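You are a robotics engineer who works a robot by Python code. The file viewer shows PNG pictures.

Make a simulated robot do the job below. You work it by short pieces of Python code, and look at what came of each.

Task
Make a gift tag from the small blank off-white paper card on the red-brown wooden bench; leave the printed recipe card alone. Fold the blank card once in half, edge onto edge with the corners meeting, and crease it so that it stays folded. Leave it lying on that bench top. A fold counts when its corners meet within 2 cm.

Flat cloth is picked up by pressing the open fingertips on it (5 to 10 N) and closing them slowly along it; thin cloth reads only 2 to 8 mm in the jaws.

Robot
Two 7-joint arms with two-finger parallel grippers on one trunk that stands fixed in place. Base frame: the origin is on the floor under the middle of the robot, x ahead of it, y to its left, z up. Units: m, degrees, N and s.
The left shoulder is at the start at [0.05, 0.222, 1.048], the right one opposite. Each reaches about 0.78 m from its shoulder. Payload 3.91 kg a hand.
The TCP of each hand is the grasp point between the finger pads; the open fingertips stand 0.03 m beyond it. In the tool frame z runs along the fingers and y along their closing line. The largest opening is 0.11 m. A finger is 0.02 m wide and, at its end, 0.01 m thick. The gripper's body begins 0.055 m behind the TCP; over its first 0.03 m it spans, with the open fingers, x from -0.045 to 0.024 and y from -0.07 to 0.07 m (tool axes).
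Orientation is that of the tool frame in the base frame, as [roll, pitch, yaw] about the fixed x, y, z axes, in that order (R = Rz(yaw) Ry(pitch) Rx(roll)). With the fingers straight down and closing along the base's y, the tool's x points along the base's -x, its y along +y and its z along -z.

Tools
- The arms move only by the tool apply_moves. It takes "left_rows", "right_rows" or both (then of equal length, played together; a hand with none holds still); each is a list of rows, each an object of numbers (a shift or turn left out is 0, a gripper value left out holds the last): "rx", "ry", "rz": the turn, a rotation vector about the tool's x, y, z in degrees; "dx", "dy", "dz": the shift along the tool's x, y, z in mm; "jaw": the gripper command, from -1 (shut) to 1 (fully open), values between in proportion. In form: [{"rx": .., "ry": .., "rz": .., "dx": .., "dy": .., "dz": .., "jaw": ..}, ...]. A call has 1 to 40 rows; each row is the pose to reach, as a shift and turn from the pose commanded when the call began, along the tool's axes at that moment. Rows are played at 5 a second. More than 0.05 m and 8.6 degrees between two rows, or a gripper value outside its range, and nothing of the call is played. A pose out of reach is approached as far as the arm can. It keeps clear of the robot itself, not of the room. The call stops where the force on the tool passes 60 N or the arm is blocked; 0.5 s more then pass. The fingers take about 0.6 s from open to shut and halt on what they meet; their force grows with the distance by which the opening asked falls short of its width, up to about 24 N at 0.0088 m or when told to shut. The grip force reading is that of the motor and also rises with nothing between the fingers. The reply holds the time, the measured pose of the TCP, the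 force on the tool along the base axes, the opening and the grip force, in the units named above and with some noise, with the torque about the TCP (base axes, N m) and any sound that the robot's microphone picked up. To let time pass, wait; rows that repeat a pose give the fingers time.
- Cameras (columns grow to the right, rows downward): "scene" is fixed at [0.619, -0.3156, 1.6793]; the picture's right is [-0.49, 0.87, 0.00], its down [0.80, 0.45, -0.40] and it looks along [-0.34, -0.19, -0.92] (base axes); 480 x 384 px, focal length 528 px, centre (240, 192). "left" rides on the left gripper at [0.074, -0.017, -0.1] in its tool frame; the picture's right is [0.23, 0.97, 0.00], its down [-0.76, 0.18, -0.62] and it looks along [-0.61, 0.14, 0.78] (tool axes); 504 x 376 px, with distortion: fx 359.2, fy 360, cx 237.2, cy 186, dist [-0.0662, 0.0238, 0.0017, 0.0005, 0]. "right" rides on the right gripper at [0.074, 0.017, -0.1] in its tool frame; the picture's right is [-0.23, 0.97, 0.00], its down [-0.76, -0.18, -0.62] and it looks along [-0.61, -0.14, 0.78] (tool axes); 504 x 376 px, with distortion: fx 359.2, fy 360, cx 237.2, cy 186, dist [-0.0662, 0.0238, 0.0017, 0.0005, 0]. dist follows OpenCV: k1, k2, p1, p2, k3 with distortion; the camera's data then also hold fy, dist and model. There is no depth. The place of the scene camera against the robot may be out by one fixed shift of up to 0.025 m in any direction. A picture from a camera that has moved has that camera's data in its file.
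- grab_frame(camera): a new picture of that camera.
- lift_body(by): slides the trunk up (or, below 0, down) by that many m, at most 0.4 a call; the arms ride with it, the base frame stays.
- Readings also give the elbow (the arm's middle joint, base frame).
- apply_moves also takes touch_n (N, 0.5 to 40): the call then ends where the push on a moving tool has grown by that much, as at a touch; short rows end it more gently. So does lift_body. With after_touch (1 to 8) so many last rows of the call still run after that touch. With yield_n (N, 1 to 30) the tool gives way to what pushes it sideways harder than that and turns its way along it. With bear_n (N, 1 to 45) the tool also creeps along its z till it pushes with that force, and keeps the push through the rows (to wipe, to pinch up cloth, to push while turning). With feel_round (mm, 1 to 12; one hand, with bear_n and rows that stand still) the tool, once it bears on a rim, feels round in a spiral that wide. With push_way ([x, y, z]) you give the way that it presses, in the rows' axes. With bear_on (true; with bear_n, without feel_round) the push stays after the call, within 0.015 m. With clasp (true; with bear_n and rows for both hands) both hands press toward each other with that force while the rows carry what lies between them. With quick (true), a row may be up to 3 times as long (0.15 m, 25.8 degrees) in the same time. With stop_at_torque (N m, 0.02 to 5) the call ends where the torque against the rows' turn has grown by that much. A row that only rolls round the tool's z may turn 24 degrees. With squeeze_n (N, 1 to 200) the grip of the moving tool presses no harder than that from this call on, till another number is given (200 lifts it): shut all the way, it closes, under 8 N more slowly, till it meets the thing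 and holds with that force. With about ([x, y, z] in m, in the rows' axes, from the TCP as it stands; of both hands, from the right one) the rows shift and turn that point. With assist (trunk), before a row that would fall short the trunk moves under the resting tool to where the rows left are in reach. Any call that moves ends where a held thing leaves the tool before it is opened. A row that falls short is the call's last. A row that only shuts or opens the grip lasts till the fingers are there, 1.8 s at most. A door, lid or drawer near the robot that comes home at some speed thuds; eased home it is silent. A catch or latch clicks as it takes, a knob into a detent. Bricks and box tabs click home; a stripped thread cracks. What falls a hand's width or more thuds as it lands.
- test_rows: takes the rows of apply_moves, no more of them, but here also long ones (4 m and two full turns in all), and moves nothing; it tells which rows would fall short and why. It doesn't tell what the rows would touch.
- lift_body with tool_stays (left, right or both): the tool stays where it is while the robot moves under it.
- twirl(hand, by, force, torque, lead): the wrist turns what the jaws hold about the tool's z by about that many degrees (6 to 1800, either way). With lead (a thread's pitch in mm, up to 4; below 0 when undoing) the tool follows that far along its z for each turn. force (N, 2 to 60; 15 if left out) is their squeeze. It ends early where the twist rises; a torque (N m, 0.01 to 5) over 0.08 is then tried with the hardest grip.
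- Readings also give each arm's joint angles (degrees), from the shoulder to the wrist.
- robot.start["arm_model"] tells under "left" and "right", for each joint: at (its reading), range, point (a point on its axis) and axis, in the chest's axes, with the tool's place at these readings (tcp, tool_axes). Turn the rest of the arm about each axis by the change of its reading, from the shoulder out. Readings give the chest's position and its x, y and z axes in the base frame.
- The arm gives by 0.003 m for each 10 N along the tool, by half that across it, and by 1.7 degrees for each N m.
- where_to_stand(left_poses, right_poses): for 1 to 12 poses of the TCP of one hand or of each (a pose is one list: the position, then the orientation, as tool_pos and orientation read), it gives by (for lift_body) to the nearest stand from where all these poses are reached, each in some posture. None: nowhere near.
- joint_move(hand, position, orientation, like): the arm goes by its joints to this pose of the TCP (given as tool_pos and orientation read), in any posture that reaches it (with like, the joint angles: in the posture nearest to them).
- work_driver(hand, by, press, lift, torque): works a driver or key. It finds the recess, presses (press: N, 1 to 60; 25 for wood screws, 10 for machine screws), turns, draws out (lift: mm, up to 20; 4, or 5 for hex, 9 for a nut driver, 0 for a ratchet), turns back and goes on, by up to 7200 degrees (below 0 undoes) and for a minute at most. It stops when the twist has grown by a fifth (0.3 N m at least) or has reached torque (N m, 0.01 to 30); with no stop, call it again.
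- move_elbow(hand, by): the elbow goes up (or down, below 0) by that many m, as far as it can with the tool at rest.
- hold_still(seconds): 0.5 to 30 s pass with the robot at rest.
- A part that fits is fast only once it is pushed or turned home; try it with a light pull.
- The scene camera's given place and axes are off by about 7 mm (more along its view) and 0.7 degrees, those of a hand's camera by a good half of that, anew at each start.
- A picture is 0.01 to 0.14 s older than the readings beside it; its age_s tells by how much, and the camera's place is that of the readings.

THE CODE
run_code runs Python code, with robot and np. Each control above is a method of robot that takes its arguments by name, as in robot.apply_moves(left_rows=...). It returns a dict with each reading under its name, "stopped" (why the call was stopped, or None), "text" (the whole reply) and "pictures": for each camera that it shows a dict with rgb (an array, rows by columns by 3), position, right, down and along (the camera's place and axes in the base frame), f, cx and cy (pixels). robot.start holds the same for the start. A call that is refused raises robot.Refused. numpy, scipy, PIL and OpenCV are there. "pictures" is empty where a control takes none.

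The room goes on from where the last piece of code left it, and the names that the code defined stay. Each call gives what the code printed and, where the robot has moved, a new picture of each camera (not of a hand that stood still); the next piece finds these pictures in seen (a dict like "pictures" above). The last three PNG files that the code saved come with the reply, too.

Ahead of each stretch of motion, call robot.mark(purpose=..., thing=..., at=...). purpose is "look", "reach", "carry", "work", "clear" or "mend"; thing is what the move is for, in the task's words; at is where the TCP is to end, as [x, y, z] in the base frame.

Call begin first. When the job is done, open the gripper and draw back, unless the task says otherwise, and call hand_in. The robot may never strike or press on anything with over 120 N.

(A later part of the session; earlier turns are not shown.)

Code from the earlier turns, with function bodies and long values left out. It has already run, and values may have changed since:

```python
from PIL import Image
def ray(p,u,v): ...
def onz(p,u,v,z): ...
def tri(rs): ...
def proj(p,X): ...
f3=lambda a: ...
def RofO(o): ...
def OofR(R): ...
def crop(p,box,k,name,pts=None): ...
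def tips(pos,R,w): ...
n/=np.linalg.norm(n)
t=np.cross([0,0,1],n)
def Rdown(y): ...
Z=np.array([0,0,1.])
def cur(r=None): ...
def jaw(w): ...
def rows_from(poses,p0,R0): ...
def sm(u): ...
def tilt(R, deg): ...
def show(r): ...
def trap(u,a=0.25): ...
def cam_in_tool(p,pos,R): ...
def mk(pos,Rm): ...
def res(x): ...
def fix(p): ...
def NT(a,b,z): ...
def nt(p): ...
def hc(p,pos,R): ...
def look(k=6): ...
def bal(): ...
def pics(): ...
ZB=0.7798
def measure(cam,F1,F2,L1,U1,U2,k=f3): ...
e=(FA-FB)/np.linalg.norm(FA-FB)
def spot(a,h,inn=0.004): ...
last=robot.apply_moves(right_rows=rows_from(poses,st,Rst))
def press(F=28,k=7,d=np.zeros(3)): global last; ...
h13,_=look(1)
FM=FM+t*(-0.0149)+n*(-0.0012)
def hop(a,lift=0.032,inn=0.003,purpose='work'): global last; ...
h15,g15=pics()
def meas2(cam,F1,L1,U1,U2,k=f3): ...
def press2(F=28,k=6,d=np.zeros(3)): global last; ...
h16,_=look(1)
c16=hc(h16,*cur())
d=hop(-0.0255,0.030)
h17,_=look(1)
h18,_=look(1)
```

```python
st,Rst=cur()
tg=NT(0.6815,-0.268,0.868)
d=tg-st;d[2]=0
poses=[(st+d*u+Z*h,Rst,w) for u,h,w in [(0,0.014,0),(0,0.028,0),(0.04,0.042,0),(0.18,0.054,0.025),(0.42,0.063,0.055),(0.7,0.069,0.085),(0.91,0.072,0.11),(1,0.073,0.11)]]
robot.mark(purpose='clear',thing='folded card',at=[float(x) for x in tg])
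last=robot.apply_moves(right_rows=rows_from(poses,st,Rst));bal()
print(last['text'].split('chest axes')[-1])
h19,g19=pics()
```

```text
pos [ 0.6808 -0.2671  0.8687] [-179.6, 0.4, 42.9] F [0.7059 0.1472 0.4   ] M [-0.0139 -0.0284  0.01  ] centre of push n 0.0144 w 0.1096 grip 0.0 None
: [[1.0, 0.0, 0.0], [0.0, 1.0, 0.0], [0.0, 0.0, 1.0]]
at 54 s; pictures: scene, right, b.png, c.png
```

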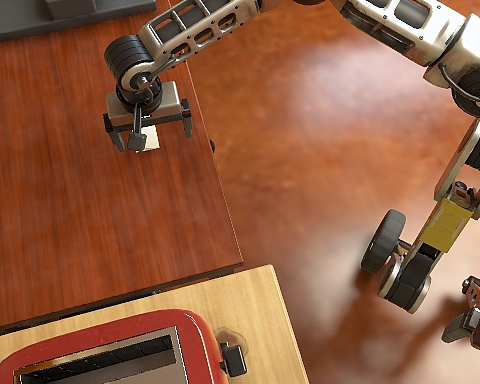

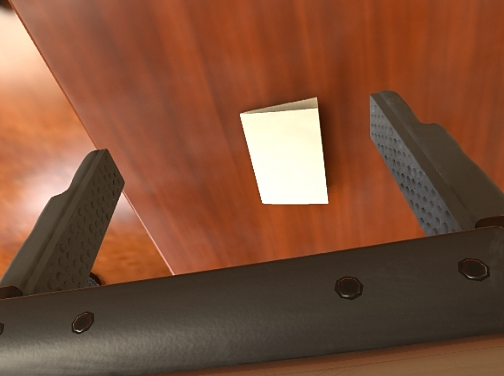

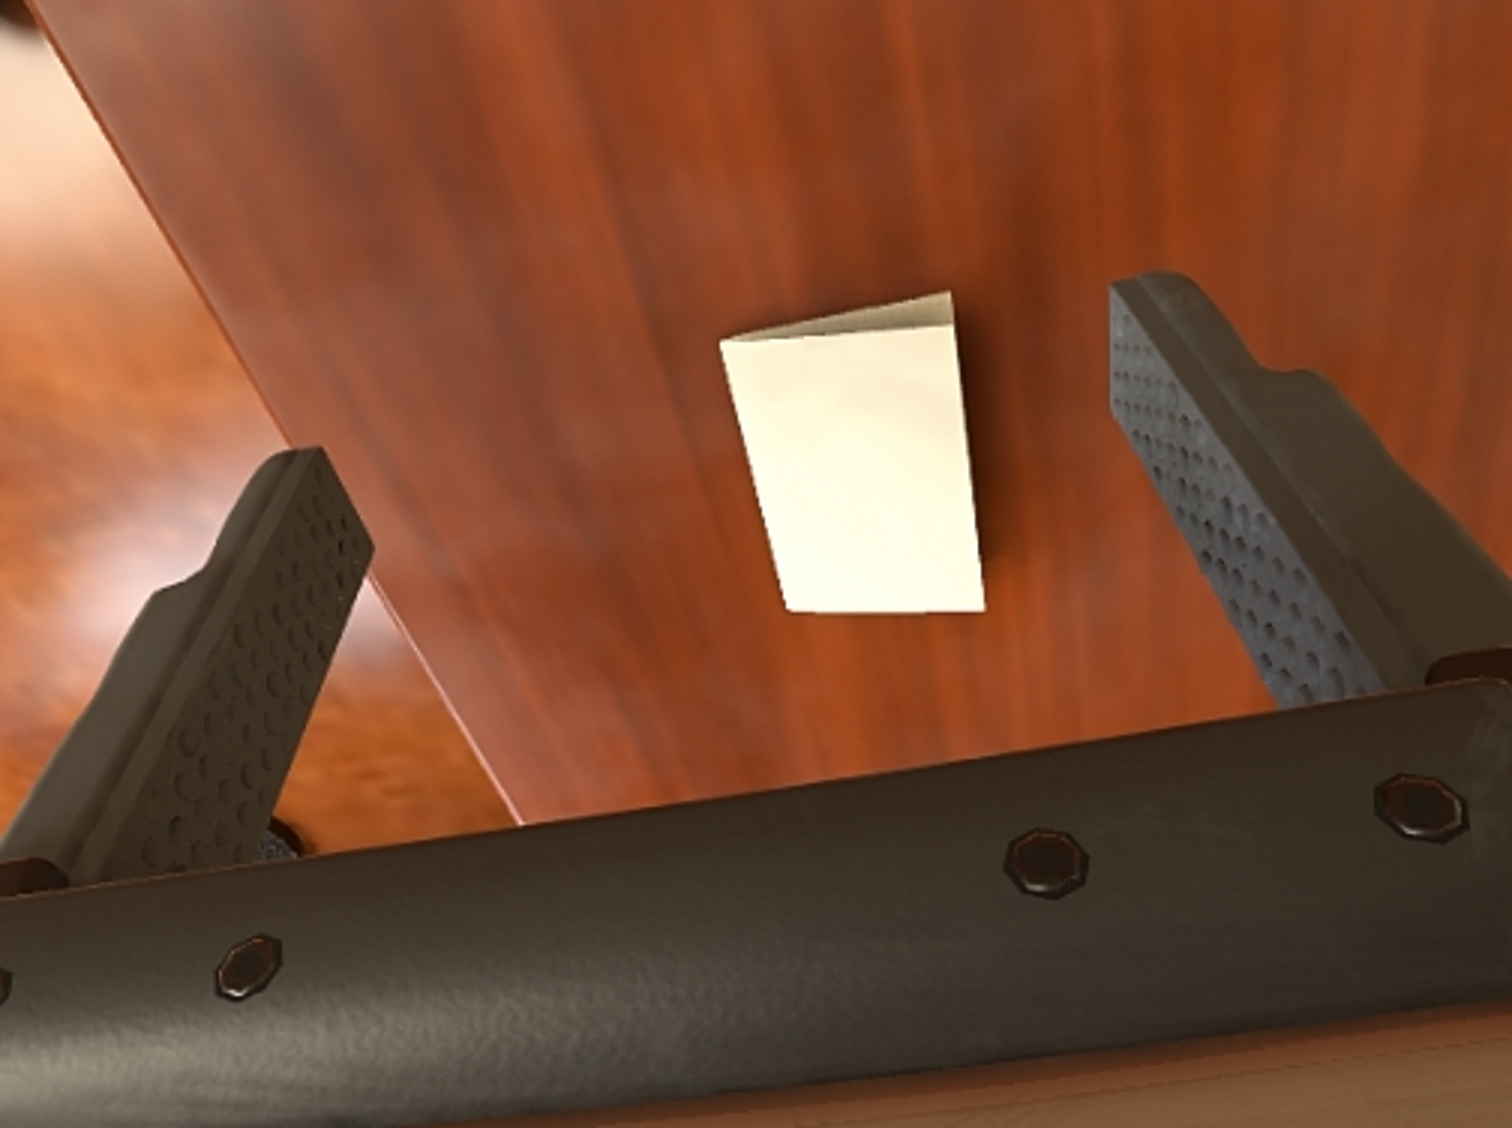

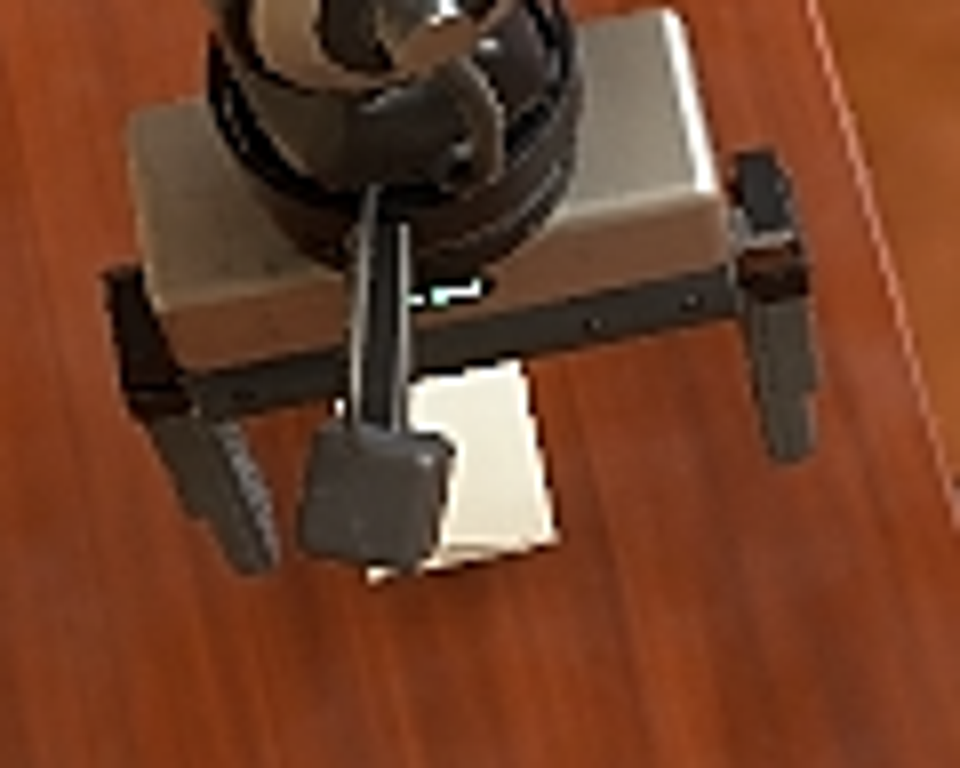

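```python
cam=hc(h19,*cur())
measure(cam,(720,342),(787,610),(950,291),(953,324),(985,610))
meas2(c16,(599,100),(948,11),(949,39),(1001,542))
r=robot.hold_still(seconds=3)
h20,_=look(3)
box=(225,85,345,215)
A=Image.fromarray(h19['rgb']).crop(box).resize((840,910),Image.BICUBIC);B=Image.fromarray(h20['rgb']).crop(box).resize((840,910),Image.BICUBIC)
Image.fromarray(np.hstack([np.array(A),np.array(B)])).save('cmp.png')
for h in (h19,h20):
    b=h['rgb'][195:212,305:322,2].astype(float).mean(1);print(((b-b[-1])/(b[0]-b[-1])).sum())
```

```text
upper [ 0.7197 -0.2842  0.7933] gap 0.012818179627274212
upper [ 0.7186 -0.3538  0.7927] gap 0.012137457874731118
fold [ 0.6775 -0.2835  0.7818] [ 0.6756 -0.3531  0.7818] 0.06957186676505844 lower [ 0.7213 -0.2843  0.7806] 0.043818656882456085 0.043785113073163205 0.044371799275535834
upper [ 0.7176 -0.2862  0.7928] gap 0.012368015209919344
upper [ 0.7162 -0.3552  0.7968] gap 0.016410884431805224
[ 0.6759 -0.2858  0.7813] [ 0.7195 -0.2862  0.7806] [0.0097 1.     0.    ]
8.932179341657209
9.599645704162977
at 57 s; pictures: scene, cmp.png
```

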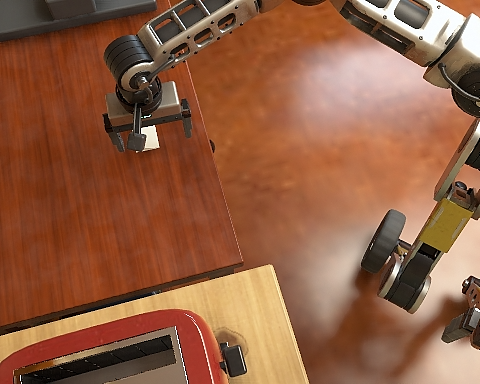

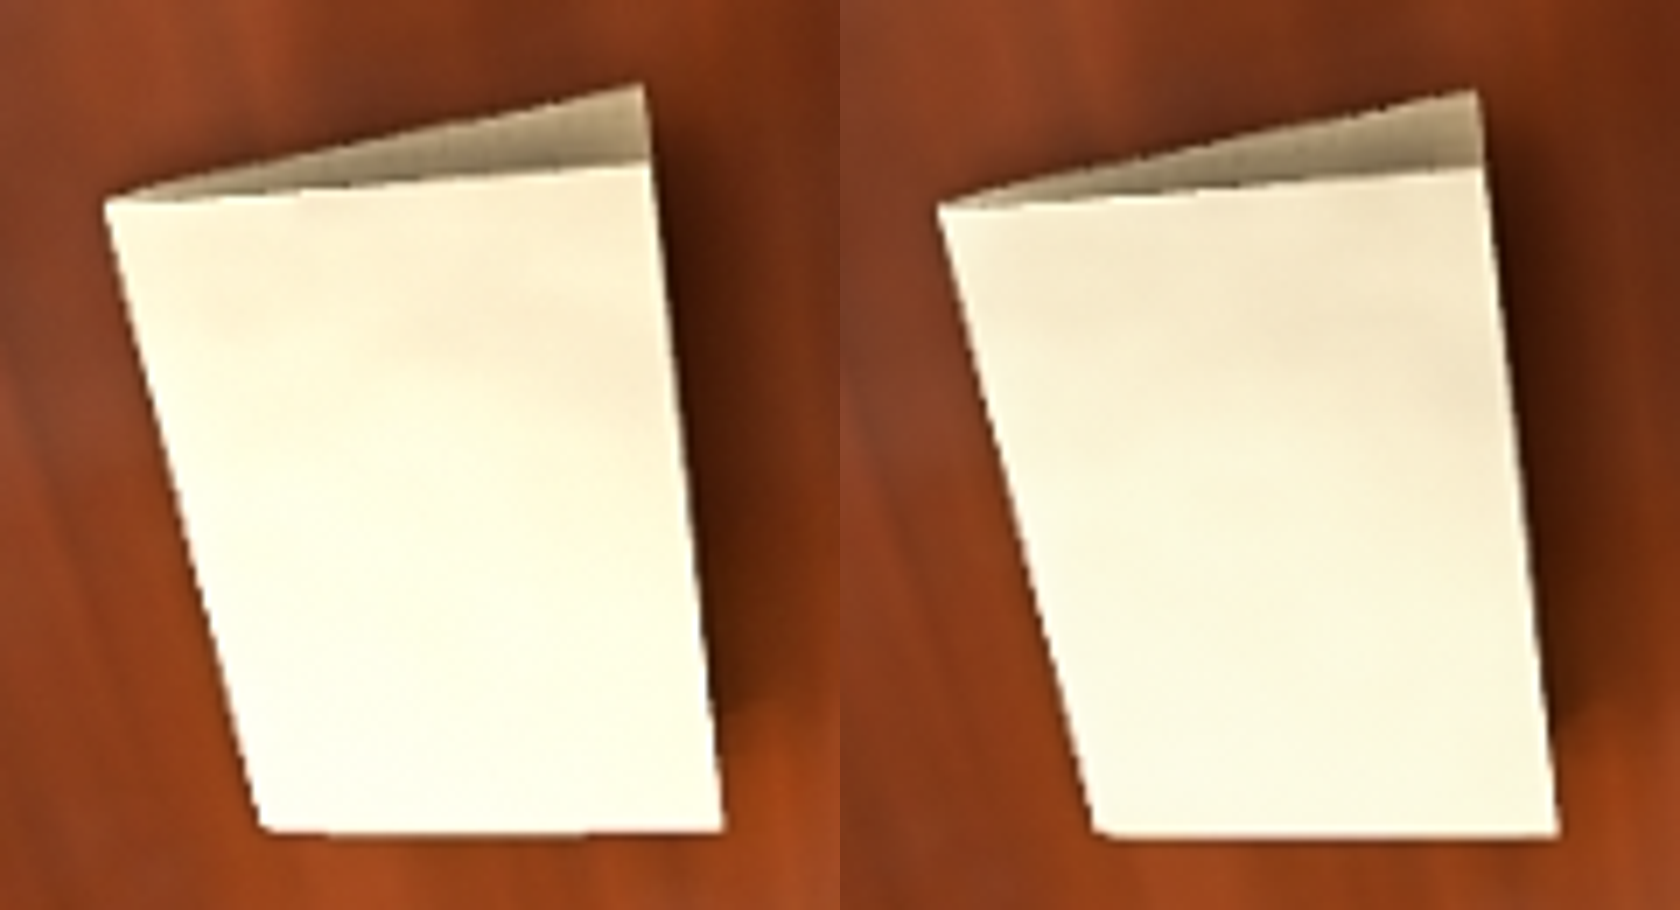

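```python
st,Rst=cur()
tg=st-n*0.12+t*0.02+Z*0.10
poses=[(st+(tg-st)*sm(i/8),Rst,None) for i in range(1,9)]
rows=rows_from(poses,st,Rst)
tr=robot.test_rows(right_rows=rows)['text'];print(tr)
if 'every row' in tr:
    robot.mark(purpose='clear',thing='folded card',at=[float(x) for x in tg])
    last=robot.apply_moves(right_rows=rows);bal()
g=robot.grab_frame(camera='scene')['pictures']['scene']
crop(g,(90,80,210,176),8,'c.png')
```

```text
every row is in reach
pos [ 0.5607 -0.2473  0.9674] [-179.5, 0.4, 42.9] F [0.7761 0.2185 0.1   ] M [ 0.0074 -0.0353 -0.02  ] centre of push n 0.024 w 0.1096 grip 0.1 None
at 59 s; pictures: scene, right, c.png
```

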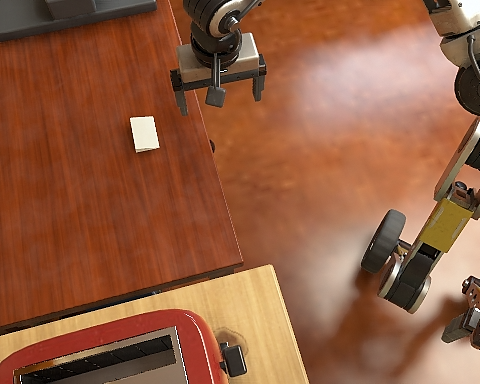

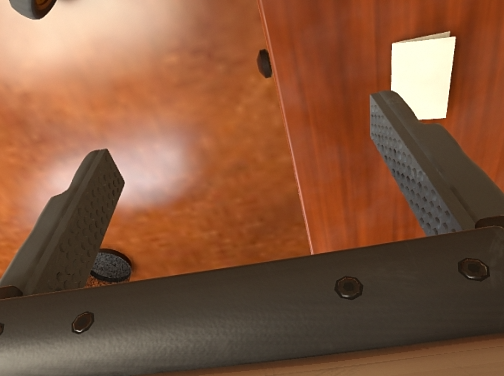

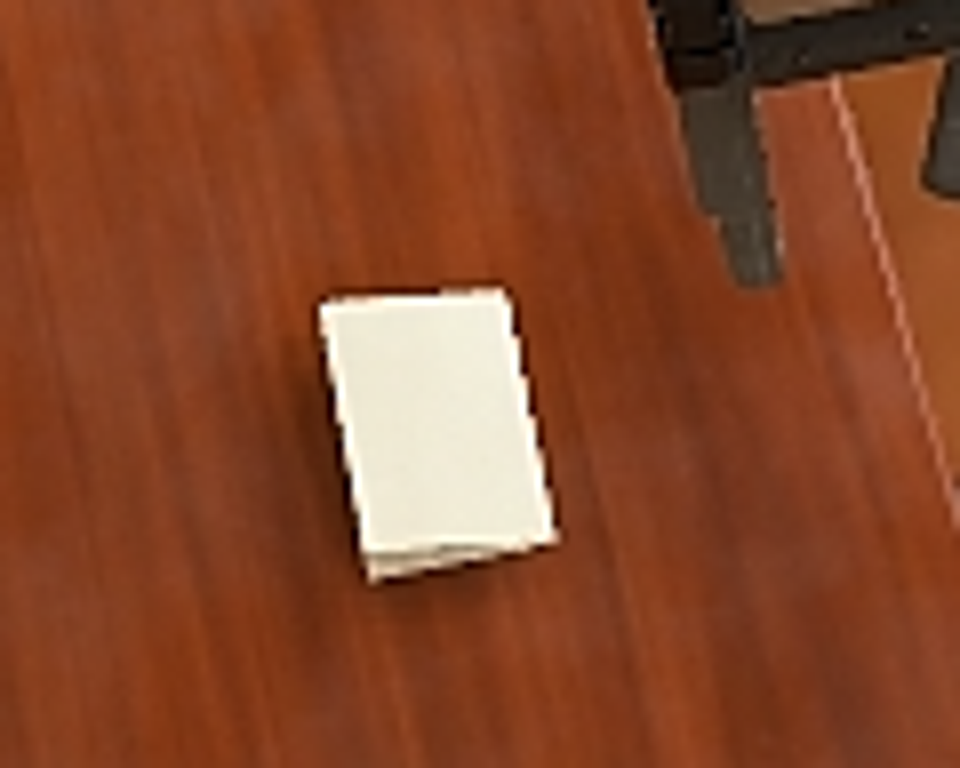

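Request:
hand_in()

```text
Handed in.
```

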